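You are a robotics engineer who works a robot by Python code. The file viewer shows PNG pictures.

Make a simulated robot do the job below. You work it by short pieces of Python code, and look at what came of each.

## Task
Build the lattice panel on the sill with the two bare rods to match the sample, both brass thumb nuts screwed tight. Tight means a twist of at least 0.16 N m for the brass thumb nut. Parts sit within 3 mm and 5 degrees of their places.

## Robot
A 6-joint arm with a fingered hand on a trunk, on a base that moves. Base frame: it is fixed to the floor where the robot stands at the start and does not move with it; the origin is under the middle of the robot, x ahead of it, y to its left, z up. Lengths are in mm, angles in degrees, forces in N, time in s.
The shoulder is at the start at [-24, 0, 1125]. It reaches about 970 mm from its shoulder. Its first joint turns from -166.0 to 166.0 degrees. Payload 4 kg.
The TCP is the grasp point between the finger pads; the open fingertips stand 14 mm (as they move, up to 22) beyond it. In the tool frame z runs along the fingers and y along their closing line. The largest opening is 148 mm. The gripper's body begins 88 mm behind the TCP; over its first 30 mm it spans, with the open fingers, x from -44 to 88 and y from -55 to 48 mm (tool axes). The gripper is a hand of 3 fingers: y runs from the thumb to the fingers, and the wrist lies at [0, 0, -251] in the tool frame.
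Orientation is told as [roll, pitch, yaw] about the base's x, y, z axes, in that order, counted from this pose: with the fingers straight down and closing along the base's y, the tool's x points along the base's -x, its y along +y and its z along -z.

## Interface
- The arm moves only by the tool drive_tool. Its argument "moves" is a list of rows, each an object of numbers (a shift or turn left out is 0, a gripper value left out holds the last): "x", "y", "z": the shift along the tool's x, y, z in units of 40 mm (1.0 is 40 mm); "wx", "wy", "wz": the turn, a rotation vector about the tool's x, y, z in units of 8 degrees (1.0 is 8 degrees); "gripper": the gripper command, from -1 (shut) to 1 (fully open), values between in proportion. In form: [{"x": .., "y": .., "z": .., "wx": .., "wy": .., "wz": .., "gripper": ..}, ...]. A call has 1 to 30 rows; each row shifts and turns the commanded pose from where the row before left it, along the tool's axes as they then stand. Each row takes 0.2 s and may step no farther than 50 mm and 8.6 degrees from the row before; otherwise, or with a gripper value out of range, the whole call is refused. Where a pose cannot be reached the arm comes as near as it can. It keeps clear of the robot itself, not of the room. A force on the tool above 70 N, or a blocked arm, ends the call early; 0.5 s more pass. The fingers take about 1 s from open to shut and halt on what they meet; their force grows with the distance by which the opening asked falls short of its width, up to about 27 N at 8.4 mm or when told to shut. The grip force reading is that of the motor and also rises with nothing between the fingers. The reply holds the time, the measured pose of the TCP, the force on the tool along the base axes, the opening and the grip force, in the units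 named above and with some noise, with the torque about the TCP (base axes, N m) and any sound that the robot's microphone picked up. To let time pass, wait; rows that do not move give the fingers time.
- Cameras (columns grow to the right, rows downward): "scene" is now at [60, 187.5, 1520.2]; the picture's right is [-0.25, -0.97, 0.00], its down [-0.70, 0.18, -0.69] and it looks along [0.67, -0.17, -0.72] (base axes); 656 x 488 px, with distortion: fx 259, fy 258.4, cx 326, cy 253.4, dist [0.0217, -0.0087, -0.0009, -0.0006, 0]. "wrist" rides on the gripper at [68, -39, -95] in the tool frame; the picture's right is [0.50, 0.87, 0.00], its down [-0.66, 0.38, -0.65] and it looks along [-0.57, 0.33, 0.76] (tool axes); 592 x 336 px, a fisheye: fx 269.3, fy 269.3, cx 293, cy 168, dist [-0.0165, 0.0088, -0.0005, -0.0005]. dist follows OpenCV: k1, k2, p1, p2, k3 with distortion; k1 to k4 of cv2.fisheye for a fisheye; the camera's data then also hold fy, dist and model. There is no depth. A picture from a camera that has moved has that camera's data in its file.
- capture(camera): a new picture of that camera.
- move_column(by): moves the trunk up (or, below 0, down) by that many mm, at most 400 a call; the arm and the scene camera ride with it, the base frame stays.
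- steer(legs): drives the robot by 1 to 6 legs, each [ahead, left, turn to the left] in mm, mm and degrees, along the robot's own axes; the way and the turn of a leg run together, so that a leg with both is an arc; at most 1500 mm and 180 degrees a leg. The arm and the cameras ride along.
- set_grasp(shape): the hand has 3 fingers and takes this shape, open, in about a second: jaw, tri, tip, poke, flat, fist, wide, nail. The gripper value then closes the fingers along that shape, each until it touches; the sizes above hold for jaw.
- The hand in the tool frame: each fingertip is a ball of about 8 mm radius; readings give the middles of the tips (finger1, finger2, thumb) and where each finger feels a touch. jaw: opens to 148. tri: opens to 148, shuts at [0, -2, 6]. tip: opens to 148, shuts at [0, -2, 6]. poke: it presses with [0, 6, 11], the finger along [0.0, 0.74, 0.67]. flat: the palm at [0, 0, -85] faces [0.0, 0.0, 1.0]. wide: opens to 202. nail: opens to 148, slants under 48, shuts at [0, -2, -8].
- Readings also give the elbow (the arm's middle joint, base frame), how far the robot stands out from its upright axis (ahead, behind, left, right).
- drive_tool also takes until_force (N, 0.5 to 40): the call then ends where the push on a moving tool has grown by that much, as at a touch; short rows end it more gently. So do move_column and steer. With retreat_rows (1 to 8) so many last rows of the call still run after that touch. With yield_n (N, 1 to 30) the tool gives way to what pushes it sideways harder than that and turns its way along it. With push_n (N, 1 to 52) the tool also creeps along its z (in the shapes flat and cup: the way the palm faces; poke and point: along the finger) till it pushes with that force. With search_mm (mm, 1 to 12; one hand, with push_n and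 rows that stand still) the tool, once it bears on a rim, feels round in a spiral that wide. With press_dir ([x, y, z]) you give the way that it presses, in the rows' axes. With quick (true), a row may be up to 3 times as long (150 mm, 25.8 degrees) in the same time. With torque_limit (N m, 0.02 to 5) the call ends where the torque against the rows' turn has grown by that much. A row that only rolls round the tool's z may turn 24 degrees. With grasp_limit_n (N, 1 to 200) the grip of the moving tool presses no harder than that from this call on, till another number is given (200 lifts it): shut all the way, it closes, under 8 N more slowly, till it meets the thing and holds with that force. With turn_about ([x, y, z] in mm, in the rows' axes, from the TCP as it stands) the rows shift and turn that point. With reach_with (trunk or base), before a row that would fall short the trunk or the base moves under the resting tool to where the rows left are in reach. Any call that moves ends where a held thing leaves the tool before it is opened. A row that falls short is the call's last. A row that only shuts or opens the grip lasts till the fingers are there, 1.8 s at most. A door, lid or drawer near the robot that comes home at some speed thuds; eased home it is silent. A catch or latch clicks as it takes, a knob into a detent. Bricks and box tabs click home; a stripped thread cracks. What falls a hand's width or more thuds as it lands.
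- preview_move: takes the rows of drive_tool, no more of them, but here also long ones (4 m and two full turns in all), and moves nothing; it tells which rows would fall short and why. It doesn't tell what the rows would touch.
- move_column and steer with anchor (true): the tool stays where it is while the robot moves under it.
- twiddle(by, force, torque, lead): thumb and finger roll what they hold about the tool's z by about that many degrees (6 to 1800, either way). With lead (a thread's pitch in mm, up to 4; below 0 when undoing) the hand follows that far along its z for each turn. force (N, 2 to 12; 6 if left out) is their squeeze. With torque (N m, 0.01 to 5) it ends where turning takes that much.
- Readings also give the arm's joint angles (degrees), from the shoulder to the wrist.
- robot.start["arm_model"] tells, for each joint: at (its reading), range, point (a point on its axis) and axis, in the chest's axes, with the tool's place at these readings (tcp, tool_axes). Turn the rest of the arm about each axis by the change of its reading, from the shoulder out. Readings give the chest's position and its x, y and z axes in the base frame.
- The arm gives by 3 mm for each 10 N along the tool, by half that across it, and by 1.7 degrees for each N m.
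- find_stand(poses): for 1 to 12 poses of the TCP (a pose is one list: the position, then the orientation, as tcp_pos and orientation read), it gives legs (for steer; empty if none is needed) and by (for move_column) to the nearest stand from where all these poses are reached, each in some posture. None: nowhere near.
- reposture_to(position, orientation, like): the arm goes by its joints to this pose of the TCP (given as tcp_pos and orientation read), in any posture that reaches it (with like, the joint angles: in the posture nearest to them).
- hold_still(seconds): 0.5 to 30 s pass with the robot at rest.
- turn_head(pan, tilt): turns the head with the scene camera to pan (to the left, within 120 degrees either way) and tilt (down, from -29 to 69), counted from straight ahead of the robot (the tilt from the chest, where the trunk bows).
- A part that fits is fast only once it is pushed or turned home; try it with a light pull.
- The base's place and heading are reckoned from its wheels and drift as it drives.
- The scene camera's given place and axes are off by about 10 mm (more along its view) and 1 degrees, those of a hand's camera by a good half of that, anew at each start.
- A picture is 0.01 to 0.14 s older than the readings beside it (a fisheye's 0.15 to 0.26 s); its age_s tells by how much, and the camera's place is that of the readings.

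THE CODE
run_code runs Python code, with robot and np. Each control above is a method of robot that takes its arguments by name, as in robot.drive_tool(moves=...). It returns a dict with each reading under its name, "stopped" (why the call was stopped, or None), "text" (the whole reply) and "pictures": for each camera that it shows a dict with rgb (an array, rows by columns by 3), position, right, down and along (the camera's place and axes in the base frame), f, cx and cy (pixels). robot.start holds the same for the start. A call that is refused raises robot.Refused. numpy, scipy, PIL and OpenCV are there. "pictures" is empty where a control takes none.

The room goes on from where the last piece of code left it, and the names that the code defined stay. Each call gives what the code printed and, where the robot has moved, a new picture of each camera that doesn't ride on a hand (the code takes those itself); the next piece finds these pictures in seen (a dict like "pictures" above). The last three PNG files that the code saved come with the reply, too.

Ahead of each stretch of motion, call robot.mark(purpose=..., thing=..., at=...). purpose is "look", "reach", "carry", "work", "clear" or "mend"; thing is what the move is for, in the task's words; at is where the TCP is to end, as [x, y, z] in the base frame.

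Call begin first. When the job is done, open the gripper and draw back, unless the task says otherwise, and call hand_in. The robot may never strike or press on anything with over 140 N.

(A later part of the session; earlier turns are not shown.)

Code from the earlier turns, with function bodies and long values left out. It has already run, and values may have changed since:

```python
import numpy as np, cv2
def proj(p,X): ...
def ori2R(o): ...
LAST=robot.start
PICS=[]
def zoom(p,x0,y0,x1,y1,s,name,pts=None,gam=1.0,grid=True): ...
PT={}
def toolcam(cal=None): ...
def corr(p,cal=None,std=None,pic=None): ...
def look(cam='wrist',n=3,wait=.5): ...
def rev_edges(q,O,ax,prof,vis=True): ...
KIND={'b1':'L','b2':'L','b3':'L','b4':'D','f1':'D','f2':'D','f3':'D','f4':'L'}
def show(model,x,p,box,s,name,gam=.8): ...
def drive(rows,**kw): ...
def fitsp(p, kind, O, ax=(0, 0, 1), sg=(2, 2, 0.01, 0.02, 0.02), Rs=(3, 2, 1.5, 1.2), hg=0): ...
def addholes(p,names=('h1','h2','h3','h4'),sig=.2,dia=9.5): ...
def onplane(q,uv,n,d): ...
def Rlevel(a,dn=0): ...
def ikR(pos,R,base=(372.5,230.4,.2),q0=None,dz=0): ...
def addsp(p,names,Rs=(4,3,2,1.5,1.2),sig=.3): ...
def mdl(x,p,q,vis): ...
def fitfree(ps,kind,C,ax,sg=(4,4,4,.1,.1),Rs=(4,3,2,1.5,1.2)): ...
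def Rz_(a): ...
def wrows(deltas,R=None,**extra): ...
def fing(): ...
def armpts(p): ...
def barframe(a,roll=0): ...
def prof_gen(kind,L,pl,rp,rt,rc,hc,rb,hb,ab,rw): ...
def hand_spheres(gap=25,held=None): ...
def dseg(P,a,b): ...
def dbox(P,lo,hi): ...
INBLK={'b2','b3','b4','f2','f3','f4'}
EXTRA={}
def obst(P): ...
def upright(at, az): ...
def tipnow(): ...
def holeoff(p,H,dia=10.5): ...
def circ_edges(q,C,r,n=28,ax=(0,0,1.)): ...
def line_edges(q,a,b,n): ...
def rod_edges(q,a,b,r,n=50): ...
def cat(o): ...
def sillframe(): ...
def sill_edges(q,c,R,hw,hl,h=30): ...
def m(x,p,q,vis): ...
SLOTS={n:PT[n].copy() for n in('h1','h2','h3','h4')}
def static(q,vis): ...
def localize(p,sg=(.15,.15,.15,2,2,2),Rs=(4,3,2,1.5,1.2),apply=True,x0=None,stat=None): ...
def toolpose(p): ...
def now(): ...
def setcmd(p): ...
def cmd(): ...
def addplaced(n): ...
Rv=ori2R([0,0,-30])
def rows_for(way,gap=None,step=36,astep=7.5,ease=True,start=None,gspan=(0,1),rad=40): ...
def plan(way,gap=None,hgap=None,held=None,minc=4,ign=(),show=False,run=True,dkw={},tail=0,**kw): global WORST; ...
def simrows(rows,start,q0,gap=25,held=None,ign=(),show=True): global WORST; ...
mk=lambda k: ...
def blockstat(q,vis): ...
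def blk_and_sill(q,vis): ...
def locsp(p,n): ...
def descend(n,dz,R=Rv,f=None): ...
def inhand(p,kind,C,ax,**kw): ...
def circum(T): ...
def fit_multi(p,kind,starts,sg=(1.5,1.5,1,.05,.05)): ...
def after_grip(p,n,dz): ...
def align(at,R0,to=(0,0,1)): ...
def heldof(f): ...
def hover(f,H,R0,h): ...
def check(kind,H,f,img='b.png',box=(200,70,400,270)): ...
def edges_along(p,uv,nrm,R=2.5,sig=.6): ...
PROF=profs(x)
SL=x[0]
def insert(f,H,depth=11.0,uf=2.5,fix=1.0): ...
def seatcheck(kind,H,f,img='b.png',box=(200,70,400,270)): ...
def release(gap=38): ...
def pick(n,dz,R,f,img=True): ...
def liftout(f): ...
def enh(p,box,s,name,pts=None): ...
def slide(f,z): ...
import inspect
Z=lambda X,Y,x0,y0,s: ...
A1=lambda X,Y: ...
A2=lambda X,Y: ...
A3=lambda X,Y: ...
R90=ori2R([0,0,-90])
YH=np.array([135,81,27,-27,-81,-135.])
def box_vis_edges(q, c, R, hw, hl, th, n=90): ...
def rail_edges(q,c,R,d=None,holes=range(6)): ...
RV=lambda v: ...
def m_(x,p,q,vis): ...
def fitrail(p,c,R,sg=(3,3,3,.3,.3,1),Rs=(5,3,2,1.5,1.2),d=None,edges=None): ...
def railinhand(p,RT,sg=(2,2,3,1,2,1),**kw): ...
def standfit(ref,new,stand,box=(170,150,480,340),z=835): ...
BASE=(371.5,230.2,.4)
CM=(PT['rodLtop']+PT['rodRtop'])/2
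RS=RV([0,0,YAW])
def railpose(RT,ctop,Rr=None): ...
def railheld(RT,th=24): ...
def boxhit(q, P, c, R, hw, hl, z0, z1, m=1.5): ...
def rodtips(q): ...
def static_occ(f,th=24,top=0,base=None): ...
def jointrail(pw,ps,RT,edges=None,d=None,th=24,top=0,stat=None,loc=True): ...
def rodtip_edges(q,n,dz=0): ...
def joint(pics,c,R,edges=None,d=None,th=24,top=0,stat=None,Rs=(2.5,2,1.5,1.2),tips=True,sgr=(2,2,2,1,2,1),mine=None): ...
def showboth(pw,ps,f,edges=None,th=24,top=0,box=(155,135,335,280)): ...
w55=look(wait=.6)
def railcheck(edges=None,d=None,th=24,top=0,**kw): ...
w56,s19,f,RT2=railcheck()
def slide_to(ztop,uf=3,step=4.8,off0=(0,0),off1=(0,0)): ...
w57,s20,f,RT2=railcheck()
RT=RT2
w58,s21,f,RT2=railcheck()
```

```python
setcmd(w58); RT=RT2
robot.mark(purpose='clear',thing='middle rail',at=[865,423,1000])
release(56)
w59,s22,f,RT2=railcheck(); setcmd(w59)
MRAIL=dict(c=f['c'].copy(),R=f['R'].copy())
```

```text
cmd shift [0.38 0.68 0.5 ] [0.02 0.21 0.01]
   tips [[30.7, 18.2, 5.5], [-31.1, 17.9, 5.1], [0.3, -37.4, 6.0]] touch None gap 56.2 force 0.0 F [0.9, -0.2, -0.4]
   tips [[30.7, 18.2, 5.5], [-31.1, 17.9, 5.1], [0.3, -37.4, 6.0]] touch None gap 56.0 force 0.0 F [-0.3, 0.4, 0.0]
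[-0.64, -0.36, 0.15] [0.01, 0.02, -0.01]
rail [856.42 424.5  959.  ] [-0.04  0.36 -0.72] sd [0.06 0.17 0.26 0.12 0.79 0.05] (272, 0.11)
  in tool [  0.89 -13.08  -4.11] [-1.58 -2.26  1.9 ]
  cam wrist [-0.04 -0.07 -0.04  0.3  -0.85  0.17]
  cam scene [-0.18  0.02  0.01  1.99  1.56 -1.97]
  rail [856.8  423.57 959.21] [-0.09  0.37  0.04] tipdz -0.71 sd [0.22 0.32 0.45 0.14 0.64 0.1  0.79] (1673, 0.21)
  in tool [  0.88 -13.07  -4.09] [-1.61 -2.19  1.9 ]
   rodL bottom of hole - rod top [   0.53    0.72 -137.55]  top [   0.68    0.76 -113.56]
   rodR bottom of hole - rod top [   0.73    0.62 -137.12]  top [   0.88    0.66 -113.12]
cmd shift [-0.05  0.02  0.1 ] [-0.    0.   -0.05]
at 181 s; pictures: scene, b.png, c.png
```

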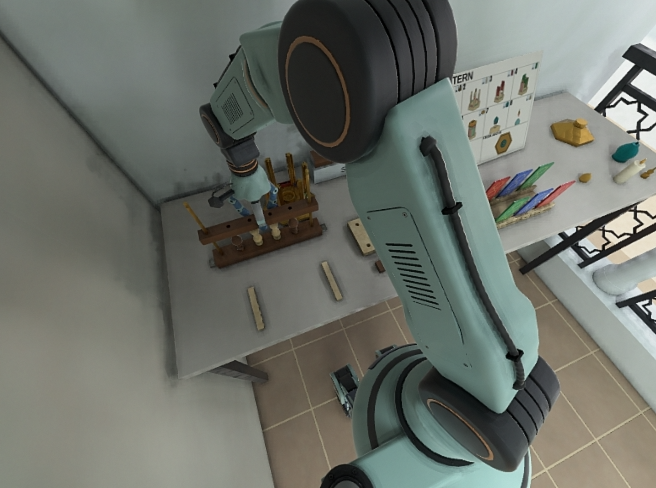

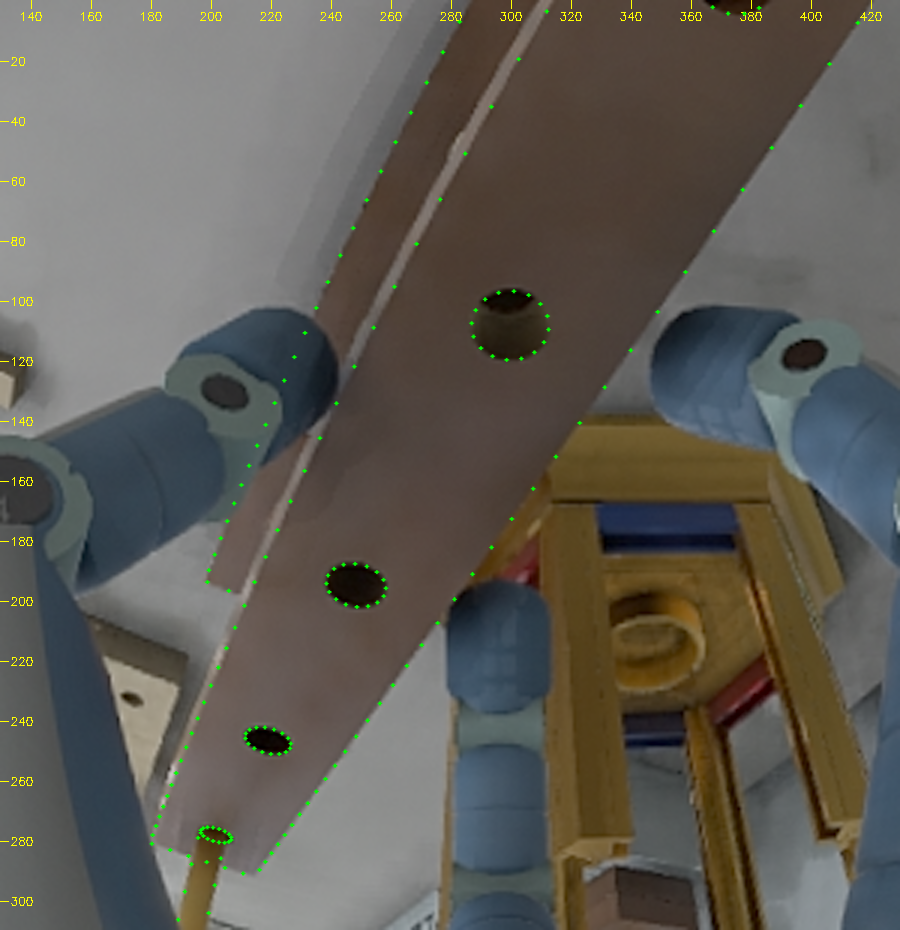

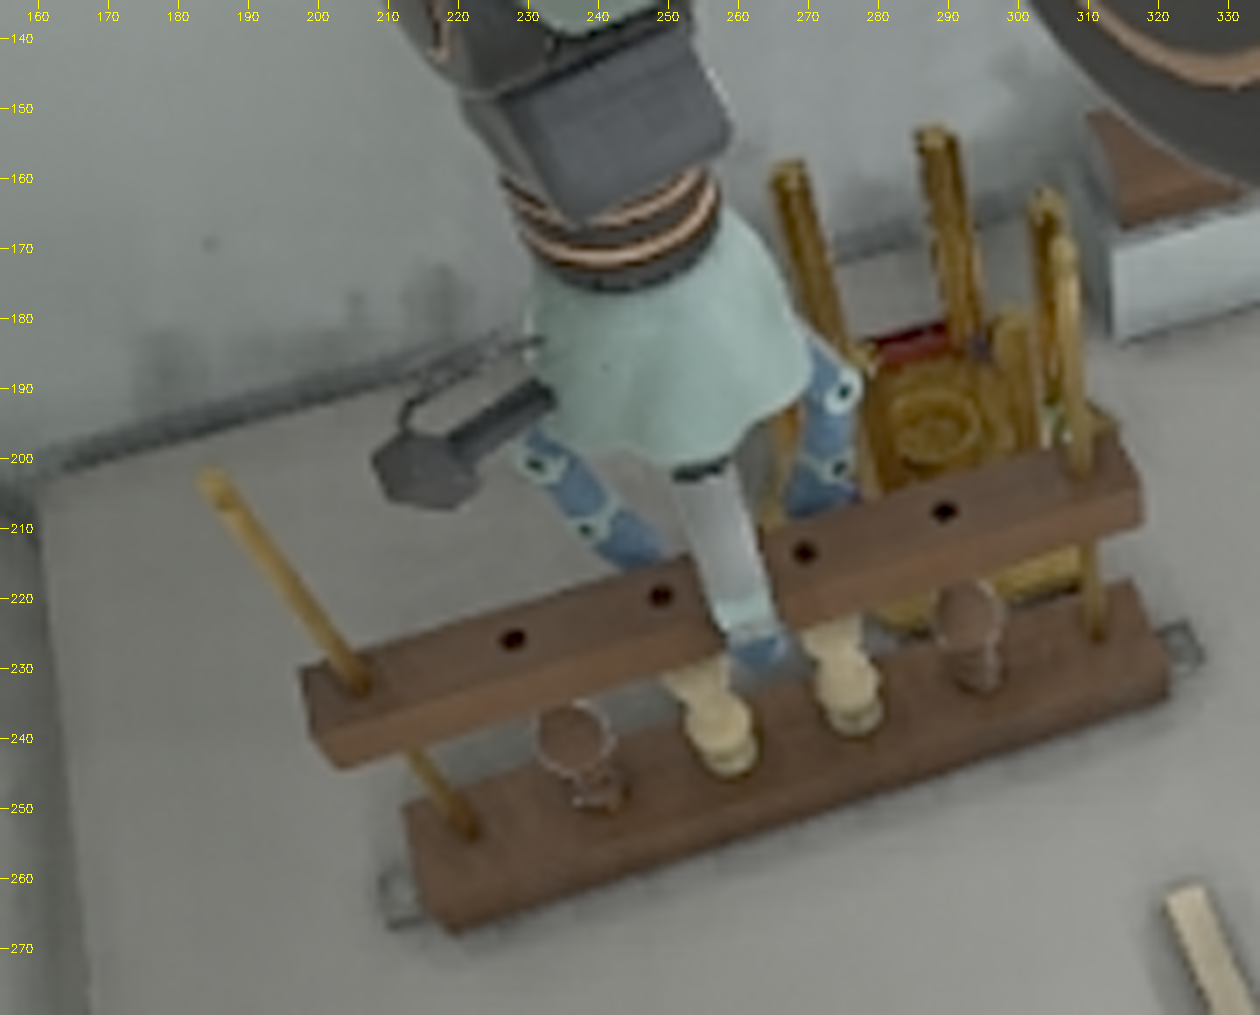

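```python
MRAIL=dict(c=np.array([856.7,423.45,959.3]),R=RS.copy())
for i in range(1,5): SLOTS['u%d'%i]=MRAIL['c']+RS@[0,YH[i],0]
static_low=static
UP={}
def static(q,vis):
    P,N,ok=static_low(q,vis)
    if vis: ok=ok&~boxhit(q,P,MRAIL['c'],MRAIL['R'],16,155,-24,0,1.0)
    o=[(P,N,ok),rail_edges(q,MRAIL['c'],MRAIL['R'],holes=[i for i in range(1,5) if 'u%d'%i not in UP])]
    P,N,ok=cat(o)
    if vis:
        for n in UP:   # hidden behind an upper spindle
            a=SLOTS[n]; d=P-q['position']; s=np.clip(((a-q['position'])[:2]@d[:,:2].T)/np.maximum((d[:,:2]**2).sum(1),1e-6),0,1); Q=q['position']+d*s[:,None]
            ok=ok&~((np.hypot(*(Q-a)[:,:2].T)<13)&(Q[:,2]>a[2]-1)&(Q[:,2]<a[2]+97))
    return cat([(P,N,ok)]+[rev_edges(q,SLOTS[n],[0,0,1],PROF[k],vis) for n,k in UP.items()])
EXTRA['midrail']=lambda P:dbox((P-MRAIL['c'])@RS,(-16,-155,-24),(16,155,0))
def clear_at(pos,R,gap,ign=()):
    S_=hand_spheres(gap); P_=np.array(pos)+S_[:,:3]@R.T; D_=obst(P_); return sorted((round(float((v-S_[:,3]).min()),1),k) for k,v in D_.items() if k not in ign)[:2]
DZ={'L':.5,'D':SL/2-17.5}
sv=set(INBLK); ex=dict(EXTRA)
for n,u in(('b3','u1'),('b4','u2'),('f4','u4'),('f3','u3')):
    dz=DZ[KIND[n]]
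    for yw in(-45,-37,-30,-22,-15):
        R=ori2R([0,0,yw]); print(n,u,yw,clear_at(PT['m'+n]+[0,0,dz+6],R,44,(n,)),clear_at(SLOTS[u]+[0,0,SL/2+dz+6],R,38))
    INBLK.discard(n); addplaced(u)
INBLK.update(sv); EXTRA.clear(); EXTRA.update(ex)
print(ikR(SLOTS['u1']+[0,0,SL/2+6+30],Rv,base=BASE))
```

```text
b3 u1 -45 [(18.1, 'b4'), (22.9, 'f4')] [(-1.6, 'rodL'), (34.7, 'midrail')]
b3 u1 -37 [(11.2, 'b4'), (26.4, 'f4')] [(5.2, 'rodL'), (34.7, 'midrail')]
b3 u1 -30 [(5.1, 'b4'), (30.4, 'f3')] [(11.2, 'rodL'), (34.7, 'midrail')]
b3 u1 -22 [(-1.8, 'b4'), (31.8, 'f3')] [(17.3, 'rodL'), (34.7, 'midrail')]
b3 u1 -15 [(-7.4, 'b4'), (31.5, 'f3')] [(22.5, 'rodL'), (34.7, 'midrail')]
b4 u2 -45 [(35.9, 'f4'), (47.3, 'f3')] [(-1.8, 's_u1'), (41.4, 'rodL')]
b4 u2 -37 [(41.9, 'f4'), (42.0, 'f3')] [(3.2, 's_u1'), (46.0, 'rodL')]
b4 u2 -30 [(38.1, 'f3'), (45.9, 'f4')] [(8.0, 's_u1'), (51.0, 'rodL')]
b4 u2 -22 [(34.6, 'f3'), (40.0, 'f4')] [(13.7, 's_u1'), (57.5, 'rodL')]
b4 u2 -15 [(32.7, 'f3'), (34.7, 'f4')] [(18.0, 's_u1'), (59.3, 'midrail')]
f4 u4 -45 [(-6.5, 'f3'), (31.2, 'toprail')] [(22.1, 'rodR'), (26.0, 'lantern')]
f4 u4 -37 [(0.1, 'f3'), (34.3, 'block')] [(16.0, 'rodR'), (26.0, 'lantern')]
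f4 u4 -30 [(6.1, 'f3'), (34.3, 'block')] [(10.3, 'rodR'), (26.0, 'lantern')]
f4 u4 -22 [(13.1, 'f3'), (34.0, 'toprail')] [(3.5, 'rodR'), (26.0, 'lantern')]
f4 u4 -15 [(19.1, 'f3'), (31.2, 'toprail')] [(-2.9, 'rodR'), (26.0, 'lantern')]
f3 u3 -45 [(46.6, 'toprail'), (59.0, 'block')] [(-1.8, 's_u2'), (17.2, 's_u4')]
f3 u3 -37 [(48.9, 'toprail'), (59.0, 'block')] [(3.2, 's_u2'), (11.9, 's_u4')]
f3 u3 -30 [(51.2, 'toprail'), (59.0, 'block')] [(6.9, 's_u4'), (8.0, 's_u2')]
f3 u3 -22 [(48.6, 'toprail'), (59.0, 'block')] [(1.5, 's_u4'), (13.7, 's_u2')]
f3 u3 -15 [(46.6, 'toprail'), (59.0, 'block')] [(-2.6, 's_u4'), (18.0, 's_u2')]
(array([ -29.,   29.,   80., -184.,  -64.,  151.]), np.float64(0.0), array([ 576.,  338., 1404.]), array([ 858.,  504., 1289.]))
at 181 s; pictures: none, as the robot has not moved
```

```python
def above(n): return PT['m'+n]+[0,0,76]
robot.mark(purpose='reach',thing='light spindle',at=(PT['mb3']+[0,0,6.5]).round(0).tolist())
t,R=cmd()
r=plan([(t+[0,0,38],None),((775,385,1000),None),((752,270,995),None),(above('b3')+[-8,40,18],Rv),(above('b3'),Rv)],gap=44,hgap=56,step=36,rad=30,minc=2,gspan=(.3,.8),run=False,show=True)
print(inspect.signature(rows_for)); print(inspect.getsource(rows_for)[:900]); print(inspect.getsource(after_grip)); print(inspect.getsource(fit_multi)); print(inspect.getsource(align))
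```

```text
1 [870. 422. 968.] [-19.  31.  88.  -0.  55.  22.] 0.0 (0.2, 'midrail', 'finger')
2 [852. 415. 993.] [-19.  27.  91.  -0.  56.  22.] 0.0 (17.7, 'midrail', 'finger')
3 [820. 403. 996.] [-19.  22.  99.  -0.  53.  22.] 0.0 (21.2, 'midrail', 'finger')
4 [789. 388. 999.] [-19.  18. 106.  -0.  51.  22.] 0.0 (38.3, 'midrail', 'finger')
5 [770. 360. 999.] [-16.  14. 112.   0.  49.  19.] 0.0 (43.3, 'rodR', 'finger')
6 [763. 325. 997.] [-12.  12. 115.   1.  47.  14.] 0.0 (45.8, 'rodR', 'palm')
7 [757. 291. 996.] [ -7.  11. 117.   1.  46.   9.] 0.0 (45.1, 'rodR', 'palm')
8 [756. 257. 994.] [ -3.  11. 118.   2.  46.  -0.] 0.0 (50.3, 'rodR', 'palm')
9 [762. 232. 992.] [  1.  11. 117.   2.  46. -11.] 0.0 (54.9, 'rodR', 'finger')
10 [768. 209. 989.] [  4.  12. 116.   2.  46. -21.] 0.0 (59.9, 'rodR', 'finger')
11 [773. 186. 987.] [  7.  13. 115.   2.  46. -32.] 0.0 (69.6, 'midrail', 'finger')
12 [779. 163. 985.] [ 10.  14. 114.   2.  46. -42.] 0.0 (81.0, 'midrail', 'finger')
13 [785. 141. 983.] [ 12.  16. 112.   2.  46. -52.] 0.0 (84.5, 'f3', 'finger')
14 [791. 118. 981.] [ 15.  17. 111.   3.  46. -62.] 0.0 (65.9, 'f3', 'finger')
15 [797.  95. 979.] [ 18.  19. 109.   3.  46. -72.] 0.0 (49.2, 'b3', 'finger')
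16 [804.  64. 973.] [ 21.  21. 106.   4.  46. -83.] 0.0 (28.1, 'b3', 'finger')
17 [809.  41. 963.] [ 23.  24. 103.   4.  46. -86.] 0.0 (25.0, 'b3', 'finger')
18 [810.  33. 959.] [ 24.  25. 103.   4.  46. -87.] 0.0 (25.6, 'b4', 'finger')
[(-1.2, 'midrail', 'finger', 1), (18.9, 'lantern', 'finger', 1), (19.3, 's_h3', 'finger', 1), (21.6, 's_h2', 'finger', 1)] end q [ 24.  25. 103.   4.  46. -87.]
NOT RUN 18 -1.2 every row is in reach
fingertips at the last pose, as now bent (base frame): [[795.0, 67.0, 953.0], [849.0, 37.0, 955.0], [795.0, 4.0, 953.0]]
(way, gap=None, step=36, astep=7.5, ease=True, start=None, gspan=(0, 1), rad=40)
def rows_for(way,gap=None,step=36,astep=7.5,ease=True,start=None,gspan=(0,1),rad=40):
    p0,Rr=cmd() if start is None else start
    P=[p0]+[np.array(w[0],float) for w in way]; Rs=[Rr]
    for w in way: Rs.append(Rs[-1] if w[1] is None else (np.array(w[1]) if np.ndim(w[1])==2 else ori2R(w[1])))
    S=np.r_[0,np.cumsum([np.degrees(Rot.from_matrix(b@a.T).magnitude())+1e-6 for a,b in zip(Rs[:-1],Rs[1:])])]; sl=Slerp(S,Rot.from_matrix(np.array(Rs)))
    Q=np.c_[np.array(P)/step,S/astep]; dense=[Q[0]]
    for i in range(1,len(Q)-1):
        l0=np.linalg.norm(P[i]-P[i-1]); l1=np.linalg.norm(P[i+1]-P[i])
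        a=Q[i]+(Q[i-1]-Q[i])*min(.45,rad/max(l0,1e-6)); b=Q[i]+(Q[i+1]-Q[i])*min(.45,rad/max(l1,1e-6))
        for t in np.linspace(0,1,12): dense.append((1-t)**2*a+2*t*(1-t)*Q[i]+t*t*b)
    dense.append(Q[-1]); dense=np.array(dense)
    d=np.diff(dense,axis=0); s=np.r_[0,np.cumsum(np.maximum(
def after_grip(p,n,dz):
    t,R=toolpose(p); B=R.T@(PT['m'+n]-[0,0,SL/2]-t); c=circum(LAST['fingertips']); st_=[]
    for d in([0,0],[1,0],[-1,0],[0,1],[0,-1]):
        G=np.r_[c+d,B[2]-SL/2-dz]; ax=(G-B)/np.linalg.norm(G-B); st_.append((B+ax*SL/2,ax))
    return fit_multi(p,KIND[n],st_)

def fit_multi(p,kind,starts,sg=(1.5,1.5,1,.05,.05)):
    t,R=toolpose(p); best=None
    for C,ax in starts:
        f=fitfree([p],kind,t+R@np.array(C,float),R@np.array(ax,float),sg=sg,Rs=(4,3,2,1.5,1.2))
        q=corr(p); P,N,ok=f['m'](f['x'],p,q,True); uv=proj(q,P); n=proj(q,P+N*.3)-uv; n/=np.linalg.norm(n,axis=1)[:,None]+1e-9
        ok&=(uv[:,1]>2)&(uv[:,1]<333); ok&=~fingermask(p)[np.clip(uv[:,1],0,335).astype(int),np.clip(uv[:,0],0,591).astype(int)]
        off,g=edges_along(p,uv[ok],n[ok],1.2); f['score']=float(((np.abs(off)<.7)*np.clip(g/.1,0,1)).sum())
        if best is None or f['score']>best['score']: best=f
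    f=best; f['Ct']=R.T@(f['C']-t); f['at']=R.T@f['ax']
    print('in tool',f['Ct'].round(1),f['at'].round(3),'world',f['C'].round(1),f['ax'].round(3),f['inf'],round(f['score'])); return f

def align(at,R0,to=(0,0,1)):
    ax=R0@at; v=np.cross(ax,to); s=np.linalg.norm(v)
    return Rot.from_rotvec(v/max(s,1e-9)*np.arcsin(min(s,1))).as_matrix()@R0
at 181 s; pictures: scene
```

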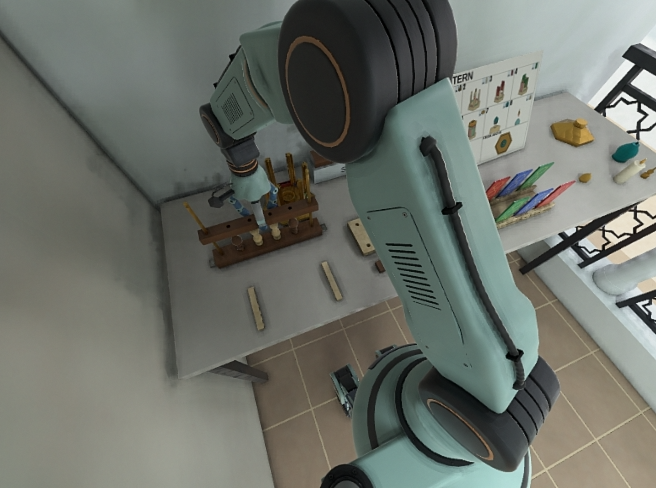

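```python
t,R=cmd()
r=plan([(t+[-2.5,0,8],None),(t+[-3,0,52],None),((775,385,1010),None),((755,290,1000),ori2R([0,0,-70])),(above('b3')+[-8,40,18],Rv),(above('b3'),Rv)],gap=44,hgap=56,step=36,rad=22,minc=-1.5,gspan=(.3,.8))
w60=look(); localize(w60,stat=blk_and_sill); setcmd(w60); f=locsp(w60,'b3')
show(f['m'],f['x'],w60,(150,0,450,260),3,'a.png',gam=.7)
```

```text
[(-0.0, 'midrail', 'finger', 1), (18.2, 's_h3', 'finger', 1), (19.9, 'lantern', 'finger', 1), (20.5, 's_h2', 'finger', 1)] end q [ 24.  25. 103.   4.  46. -87.]
ran 16 rows; stop None [24.6, 24.6, 0.0, 102.9, 5.0, 45.5, -87.6]
loc 82 [ 0.02  0.01  0.01  0.3  -0.37 -0.25] [0.04 0.07 0.02 0.19 0.15 0.2 ] (1052, 0.2)
cmd shift [-1.21 -1.05 -0.19] [ 0.16 -0.29 -0.  ]
b3 off [ 0.1  -0.02 -0.  ] (193, 0.18)
at 185 s; pictures: scene, a.png
```

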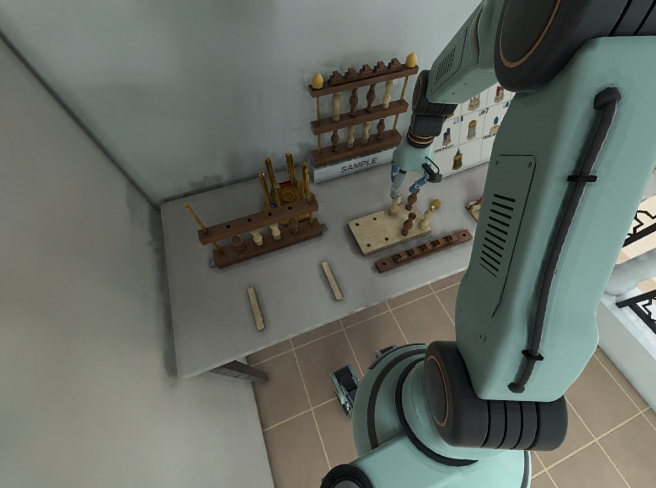

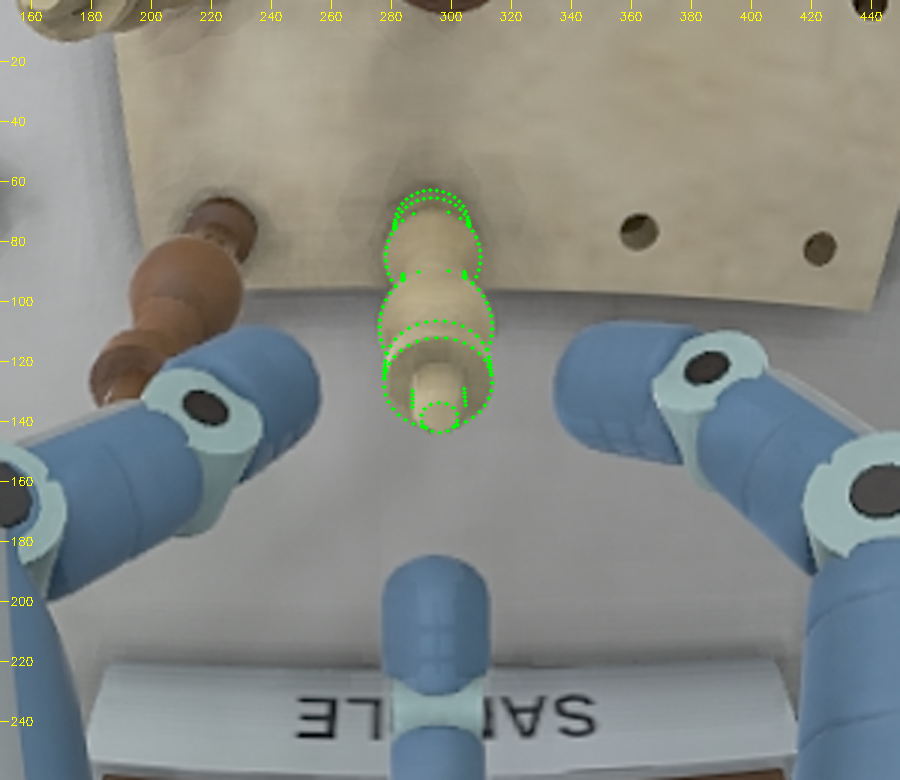

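```python
f=pick('b3',.5,ori2R([0,0,-32]),f)
```

```text
[(6.7, 'b4', 'finger', 6), (29.6, 'f4', 'finger', 6), (30.4, 'f3', 'cam', 6), (34.1, 'block', 'finger', 6)] end q [ 24.  32. 104.   5.  37. -85.]
ran 6 rows; stop None [23.7, 31.9, 0.0, 103.8, 4.8, 37.3, -85.1]
loc 83 [-0.12 -0.01 -0.01  0.75  0.   -1.15] [0.03 0.05 0.02 0.07 0.07 0.1 ] (599, 0.23)
cmd shift [ 1.2  -0.74  0.09] [-0.14  0.09  0.13]
b3 off [ 0.2 -0.  -0. ] (215, 0.18)
grip point off [1.33 0.08 0.09] None
   tips [[12.2, 7.0, 5.9], [-12.2, 7.1, 5.7], [-0.1, -10.8, 5.7]] touch [[6.2, 5.8, 5.6], [-7.1, 4.0, 6.2], [1.8, -5.0, 5.4]] gap 10.0 force 6.4 F [-1.2, 0.3, 0.4]
   tips [[12.2, 7.0, 5.9], [-13.2, 5.9, 5.1], [-0.1, -10.8, 5.7]] touch [[6.2, 6.0, 5.5], [-7.0, 4.5, 5.0], [0.7, -5.7, 6.0]] gap 10.7 force 6.2 F [0.2, 0.3, -0.4]
loc 84 [ 0.13  0.02  0.04 -1.12  0.21 -0.82] [0.03 0.06 0.02 0.1  0.08 0.11] (457, 0.25)
cmd shift [ 0.23 -0.63 -0.15] [0.1  0.05 0.04]
in tool [0.7 1.6 5.4] [-0.02   0.047 -0.999] world [811.1  34.  884.1] [0.044 0.03  0.999] (156, 0.28) 117
shoulder [-1.2 -0.2  1. ]
at 190 s; pictures: scene, a.png
```

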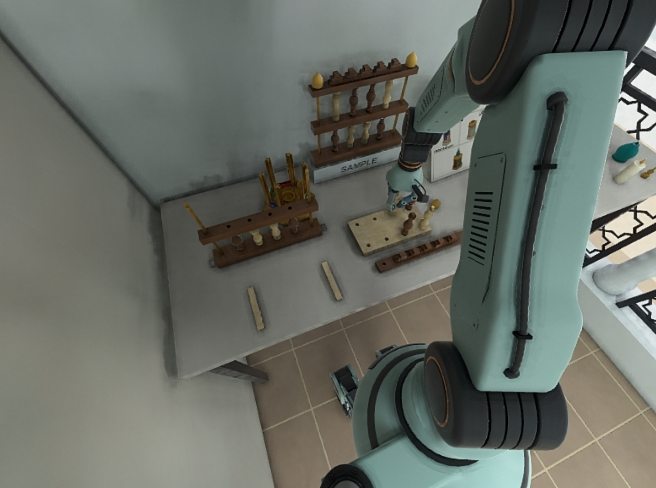

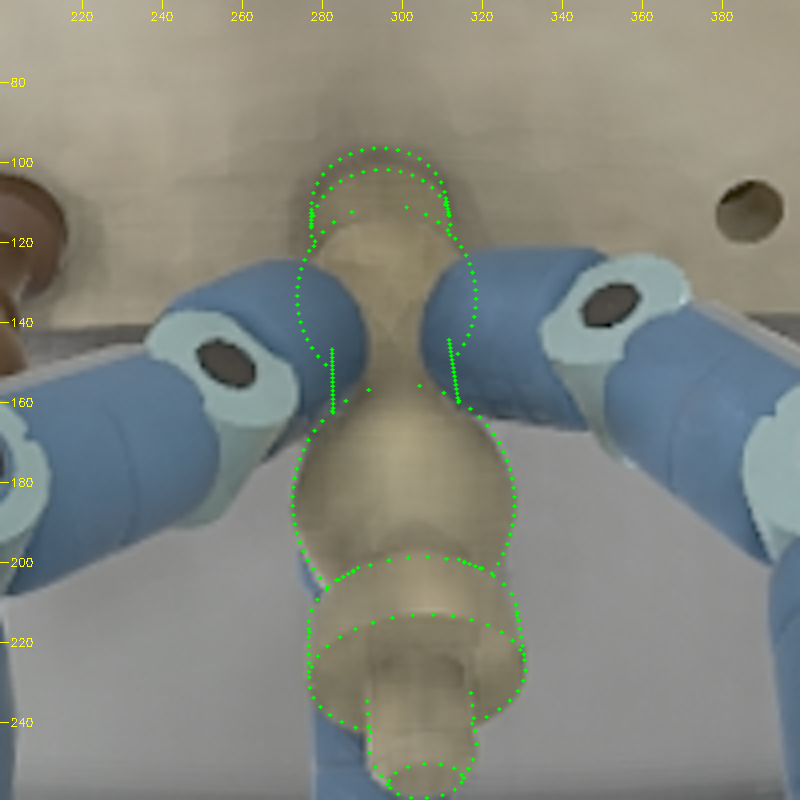

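```python
H=SLOTS['u1']
robot.mark(purpose='carry',thing='light spindle',at=(H+[0,0,SL/2+6.5]).round(0).tolist())
liftout(f)
Ph,Rh=hover(f,H,ori2R([0,0,-27]),9); t,R=cmd()
r=plan([(t+[0,4,62],None),((755,230,1030),None),((765,400,1045),Rh),(Ph+[-30,-10,14],Rh),(Ph,Rh)],hgap=12,held=heldof(f),ign=('block',),step=32,rad=45,minc=3)
if r: p,f,tp=check('L',H,f)
```

```text
None
   tips [[12.2, 7.0, 5.9], [-11.9, 7.0, 6.0], [-0.1, -10.8, 5.7]] touch [[6.0, 7.0, 6.4], [-6.8, 4.4, 4.8], [0.7, -4.7, 6.0]] gap 10.8 force 6.4 F [-1.0, 0.8, -0.5]
[(9.2, 'midrail', 'held', 20), (13.4, 'b4', 'finger', 1), (16.8, 'rodL', 'finger', 20), (21.1, 's_h1', 'held', 20)] end q [-29.  28.  84.  -4.  58. -32.]
ran 20 rows; stop None [-28.8, 28.4, 0.0, 83.6, -3.9, 58.8, -31.7]
   tips [[11.9, 6.7, 5.0], [-13.0, 6.9, 5.2], [-0.2, -10.5, 5.7]] touch [[6.6, 5.7, 4.6], [-7.2, 5.7, 5.8], [0.5, -4.3, 4.3]] gap 11.1 force 6.6 F [0.5, -0.1, -0.1]
loc 85 [-0.01  0.09 -0.1  -0.38  1.14 -0.7 ] [0.06 0.06 0.04 0.23 0.26 0.18] (849, 0.16)
cmd shift [ 0.95  1.4  -1.17] [-0.35  0.21 -0.5 ]
in tool [1.2 2.  5.1] [-0.031  0.051 -0.998] world [ 858.5  506.5 1021.3] [0.015 0.005 1.   ] (149, 0.28) 112
tip-hole [-0.13  1.74  8.11]
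at 196 s; pictures: scene, b.png
```

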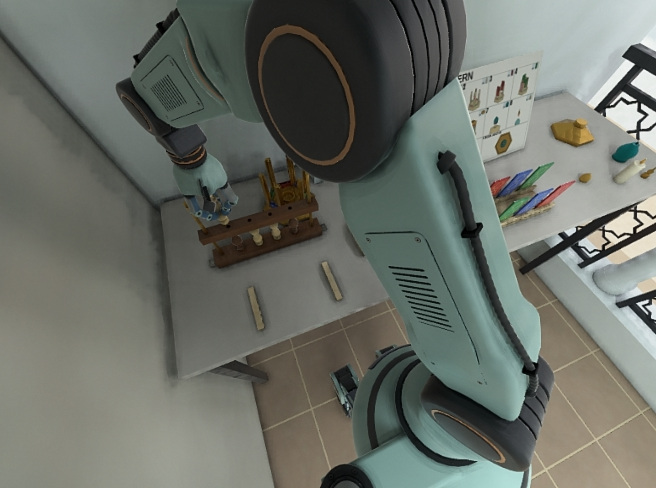

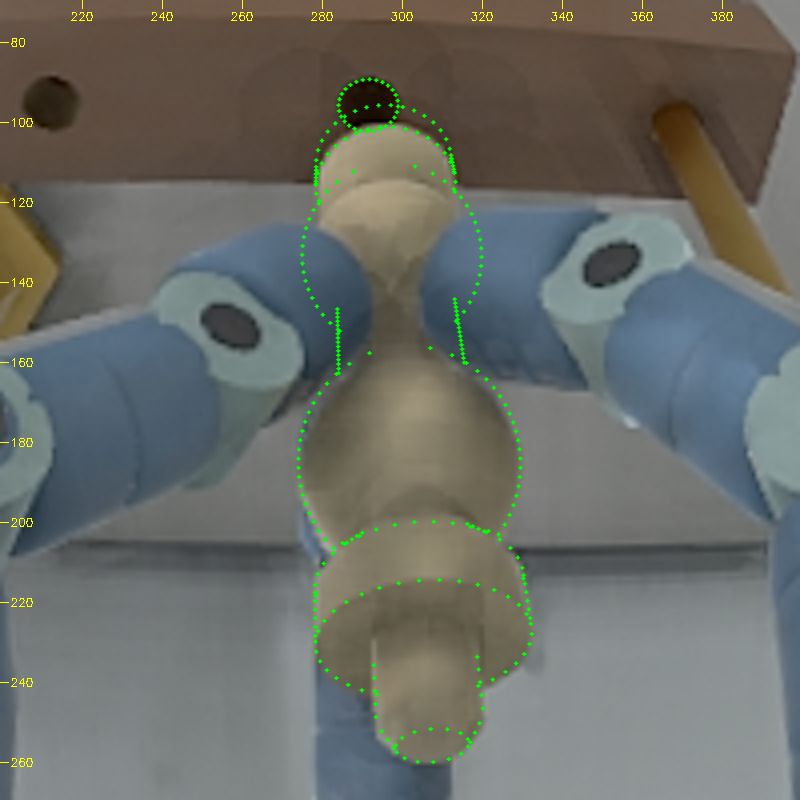

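```python
def refit(p,kind,f,H,img='b.png',box=(200,70,400,270),span=(-2.5,0,2.5,4)):
    t,R=toolpose(p); top=f['Ct']+f['at']*SL/2; bot=f['Ct']-f['at']*SL/2; c=toolcam()['position'].copy(); c[2]=0; e=-c/np.linalg.norm(c); res=[]
    for s in span:
        b=bot+e*s; ax=(top-b)/np.linalg.norm(top-b); print(s,end=' '); res.append(fit_multi(p,kind,[(top-ax*SL/2,ax)]))
    f=max(res,key=lambda g:g['score']); tp=f['C']-f['ax']*(SL/2+11.2); print('tip-hole',(tp-H).round(2))
    q=corr(p); P,N,ok=f['m'](f['x'],p,q,True); zoom(p,*box,4,img,pts=np.vstack([proj(q,P[ok]),proj(q,circ_edges(q,H,5)[0])]),gam=.65); return f
f=refit(p,'L',f,H)
zoom(p,260,80,340,160,10,'a.png',gam=.7)
```

```text
-2.5 in tool [1.4 2.  5.1] [-0.033  0.052 -0.998] world [ 858.4  506.4 1021.3] [0.017 0.005 1.   ] (151, 0.26) 111
0 in tool [1.3 2.  5.1] [-0.032  0.052 -0.998] world [ 858.4  506.5 1021.3] [0.017 0.005 1.   ] (151, 0.25) 112
2.5 in tool [-0.1  3.   5. ] [ 0.001  0.028 -1.   ] world [ 860.2  506.7 1021.5] [-0.024 -0.001  1.   ] (159, 0.2) 136
4 in tool [-0.1  3.   5. ] [ 0.001  0.028 -1.   ] world [ 860.2  506.7 1021.5] [-0.024 -0.001  1.   ] (159, 0.2) 136
tip-hole [3.6  2.31 8.34]
at 196 s; pictures: b.png, a.png
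```

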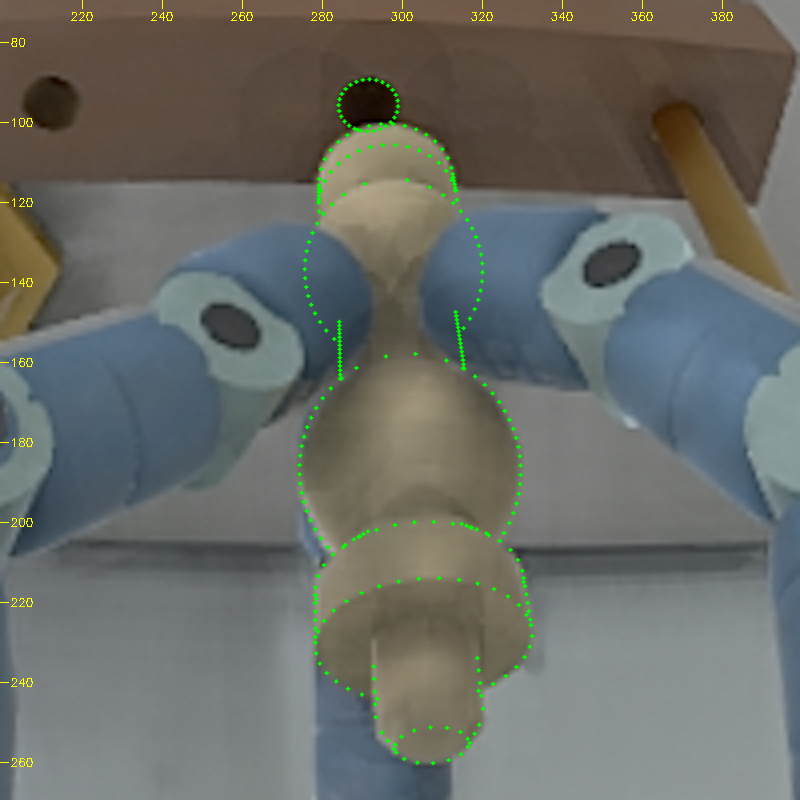

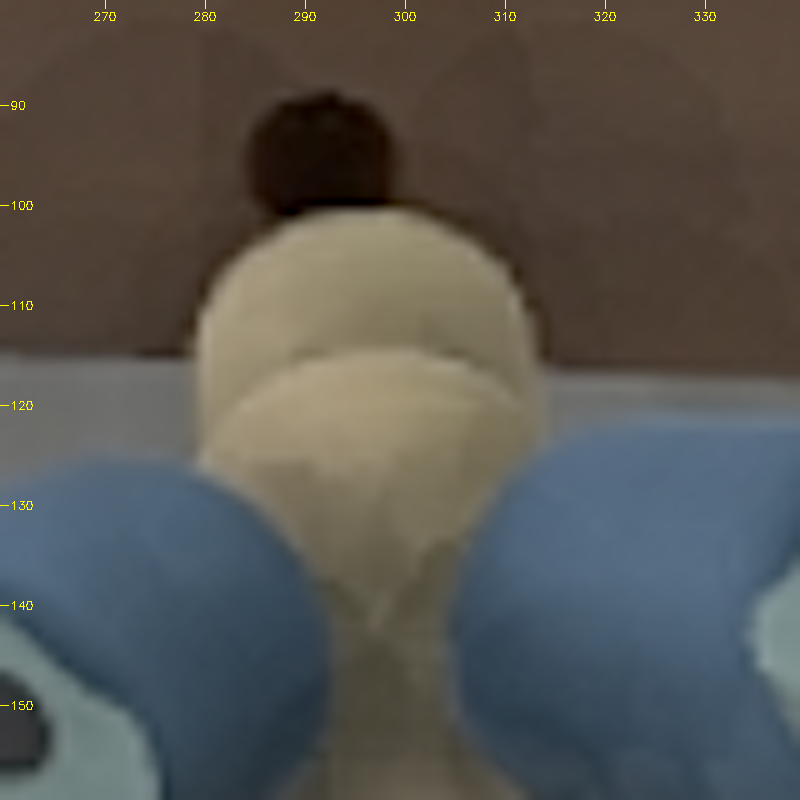

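```python
def check(kind,H,f,img='b.png',box=(200,70,400,270)):
    p=look(); fing(); localize(p); setcmd(p); f=refit(p,kind,f,H,img,box,span=(-3,-1.5,0,1.5,3)); return p,f,f['C']-f['ax']*(SL/2+11.2)
insert(f,H)
p,f2=seatcheck('L',H,f)
```

```text
stop None
   tips [[11.9, 6.7, 5.0], [-11.7, 6.7, 5.3], [-0.2, -10.5, 5.7]] touch [[5.3, 6.2, 5.0], [-6.6, 5.7, 5.0], [-0.2, -3.4, 5.3]] gap 11.0 force 5.9 F [-1.1, -0.6, 1.0]
[0.04, -0.2, 1.04]
loc 86 [-0.02  0.   -0.06 -0.15 -0.2  -0.31] [0.06 0.05 0.04 0.2  0.27 0.17] (808, 0.17)
cmd shift [ 0.37  0.2  -0.16] [ 0.03 -0.11  0.38]
in tool [-0.2  3.3  5. ] [-0.003  0.033 -0.999] world [ 858.4  504.9 1002. ] [0.004 0.003 1.   ] (157, 0.21) 141
shoulder-hole [0.4  0.31 0.02]
at 199 s; pictures: scene, b.png
```

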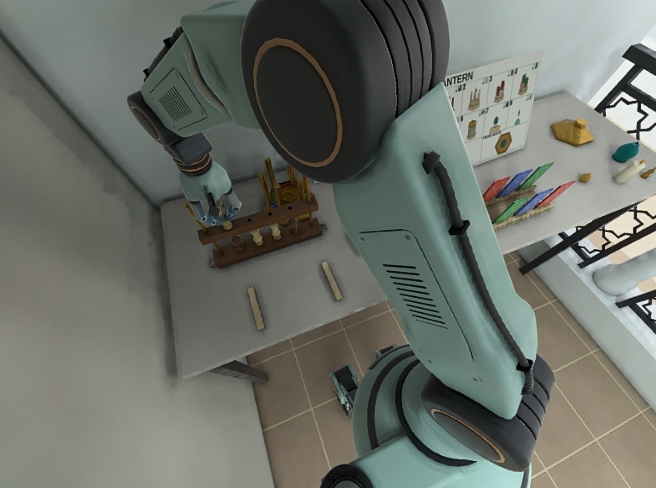

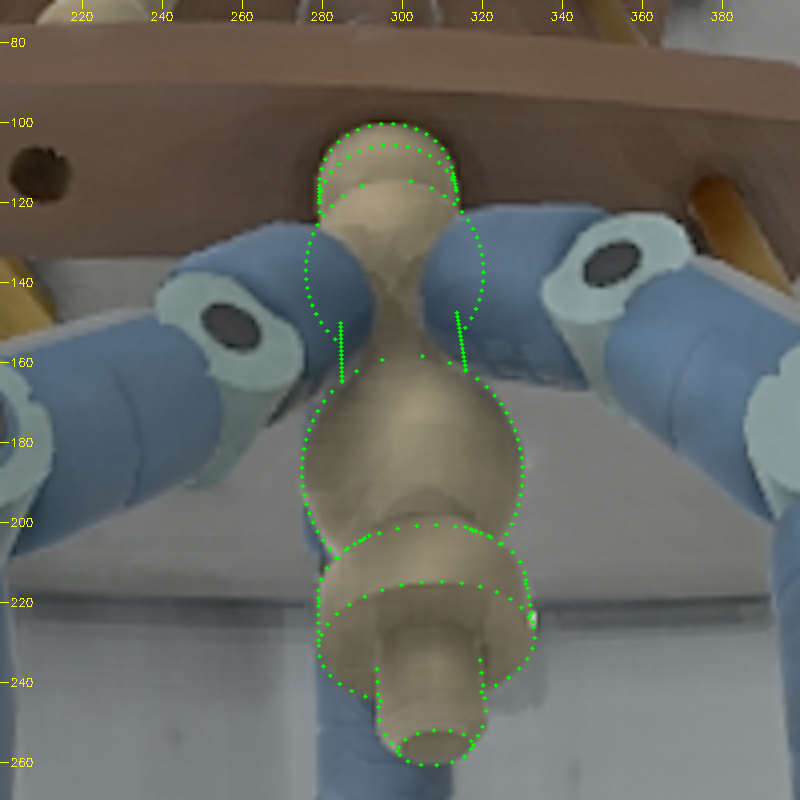

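```python
def leave_to(u,kind,n,what,Rn=Rv,gap=38):
    robot.mark(purpose='clear',thing={'L':'light','D':'dark'}[kind]+' spindle',at=(SLOTS[u]+[0,0,118]).round(0).tolist())
    release(gap); p=look(wait=0.5); UP[u]=kind; addplaced(u); localize(p); setcmd(p)
    g=fitfree([p],kind,SLOTS[u]+[0,0,SL/2],(0,0,1),sg=(1,1,1,.03,.03),Rs=(3,2,1.5,1.2)); print('standing',(g['C']-SLOTS[u]-[0,0,SL/2]).round(2),g['ax'].round(3),g['inf'])
    robot.mark(purpose='reach',thing=what,at=(PT['m'+n]+[0,0,DZ[KIND[n]]+6]).round(0).tolist())
    t,R=cmd(); top=SLOTS[u]+[0,0,96.5+15+14]; mid=SLOTS[u]+[0,0,t[2]-SLOTS[u][2]+12]
    way=[(mid,None),(top,None),((775,SLOTS[u][1]-45,1082),Rn)]
    if SLOTS[u][1]>380: way+=[((745,280,1040),None)]
    else: way[-1]=((770,SLOTS[u][1]-15,1082),Rn); way+=[((745,240,1050),None)]
    way+=[(above(n)+[-8,45,22],Rn),(above(n),Rn)]
    r=plan(way,gap=44,hgap=gap+2,step=36,rad=22,minc=1.5,gspan=(.3,.8))
    if not r: return None
    p=look(); localize(p,stat=blk_and_sill); setcmd(p); f=locsp(p,n); show(f['m'],f['x'],p,(150,0,450,260),3,'a.png',gam=.7); return f
f=leave_to('u1','L','b4','dark spindle')
```

```text
tips [[23.1, 12.6, 6.0], [-23.6, 13.6, 6.0], [-0.6, -26.8, 5.5]] touch None gap 39.5 force 0.0 F [0.3, -0.1, -0.1]
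loc 87 [ 0.01  0.03 -0.04  0.03 -0.55 -0.39] [0.03 0.05 0.03 0.19 0.11 0.12] (987, 0.18)
cmd shift [ 0.24 -0.19 -0.42] [0.02 0.03 0.02]
standing [0.19 0.03 0.1 ] [-0.003 -0.     1.   ] (214, 0.2)
[(5.6, 's_u1', 'finger', 1), (15.3, 'rodL', 'finger', 1), (19.3, 'b4', 'finger', 20), (36.7, 'rodR', 'finger', 11)] end q [ 30.  28.  97.   5.  49. -93.]
ran 21 rows; stop None [30.5, 28.4, 0.0, 96.7, 5.6, 48.5, -93.6]
loc 88 [-0.04 -0.04  0.03 -0.36 -0.35 -0.53] [0.04 0.09 0.03 0.25 0.15 0.25] (651, 0.22)
cmd shift [-0.4  -0.13 -0.81] [ 0.2  -0.15 -0.07]
b4 off [-0.05 -0.02 -0.  ] (177, 0.21)
at 206 s; pictures: scene, a.png
```

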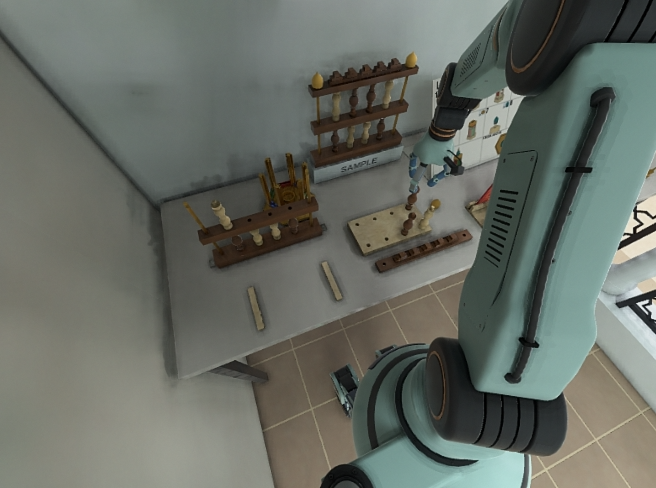

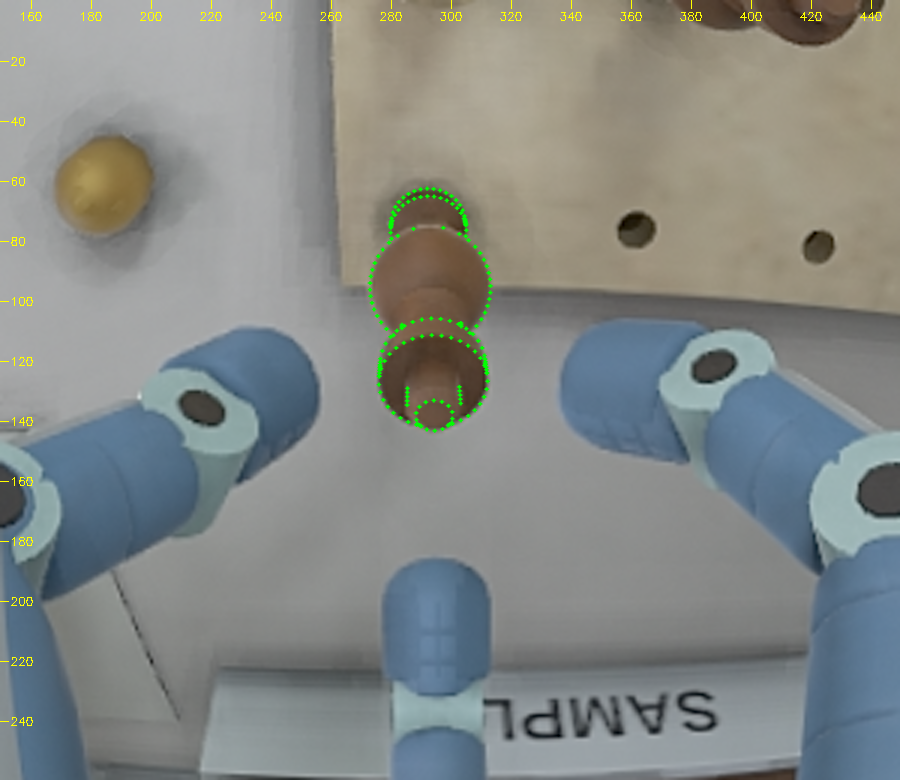

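```python
f=pick('b4',DZ['D'],Rv,f); print(type(PICS),len(PICS))
```

```text
[(37.7, 'f3', 'finger', 4), (45.9, 'f4', 'finger', 4), (58.8, 'block', 'finger', 4), (78.8, 'table', 'finger', 4)] end q [ 30.  32.  98.   6.  43. -93.]
ran 4 rows; stop None [30.1, 32.6, 0.0, 97.9, 6.0, 43.1, -93.9]
loc 89 [-0.06 -0.03 -0.03 -0.24 -0.59 -0.77] [0.04 0.07 0.03 0.14 0.1  0.13] (470, 0.2)
cmd shift [ 0.15  0.03 -0.73] [ 0.24 -0.13 -0.06]
b4 off [-0.02 -0.06 -0.  ] (193, 0.22)
grip point off [ 0.07 -0.14 -0.73] None
   tips [[12.0, 7.0, 5.6], [-10.1, 5.3, 5.5], [-0.1, -13.7, 6.2]] touch [[7.1, 3.1, 5.9], [-5.8, 3.3, 5.2], [1.1, -7.3, 5.6]] gap 11.7 force 6.0 F [0.6, -0.2, -1.1]
   tips [[12.0, 7.0, 5.6], [-11.2, 6.1, 4.5], [-0.1, -13.7, 6.2]] touch [[7.7, 2.9, 6.2], [-6.3, 2.2, 6.3], [0.7, -7.8, 6.8]] gap 11.9 force 5.7 F [0.3, 0.8, 0.7]
loc 90 [-0.1  -0.04 -0.04 -0.29 -0.74 -0.49] [0.07 0.1  0.03 0.17 0.18 0.36] (279, 0.17)
cmd shift [-0.04 -0.25  0.28] [-0.05  0.   -0.01]
in tool [ 0.2  0.3 30. ] [ 0.011 -0.012 -1.   ] world [809.9 -26.7 883.9] [-0.018 -0.008  1.   ] (122, 0.16) 108
shoulder [0.9 0.6 0.7]
<class 'list'> 91
at 210 s; pictures: scene, a.png
```

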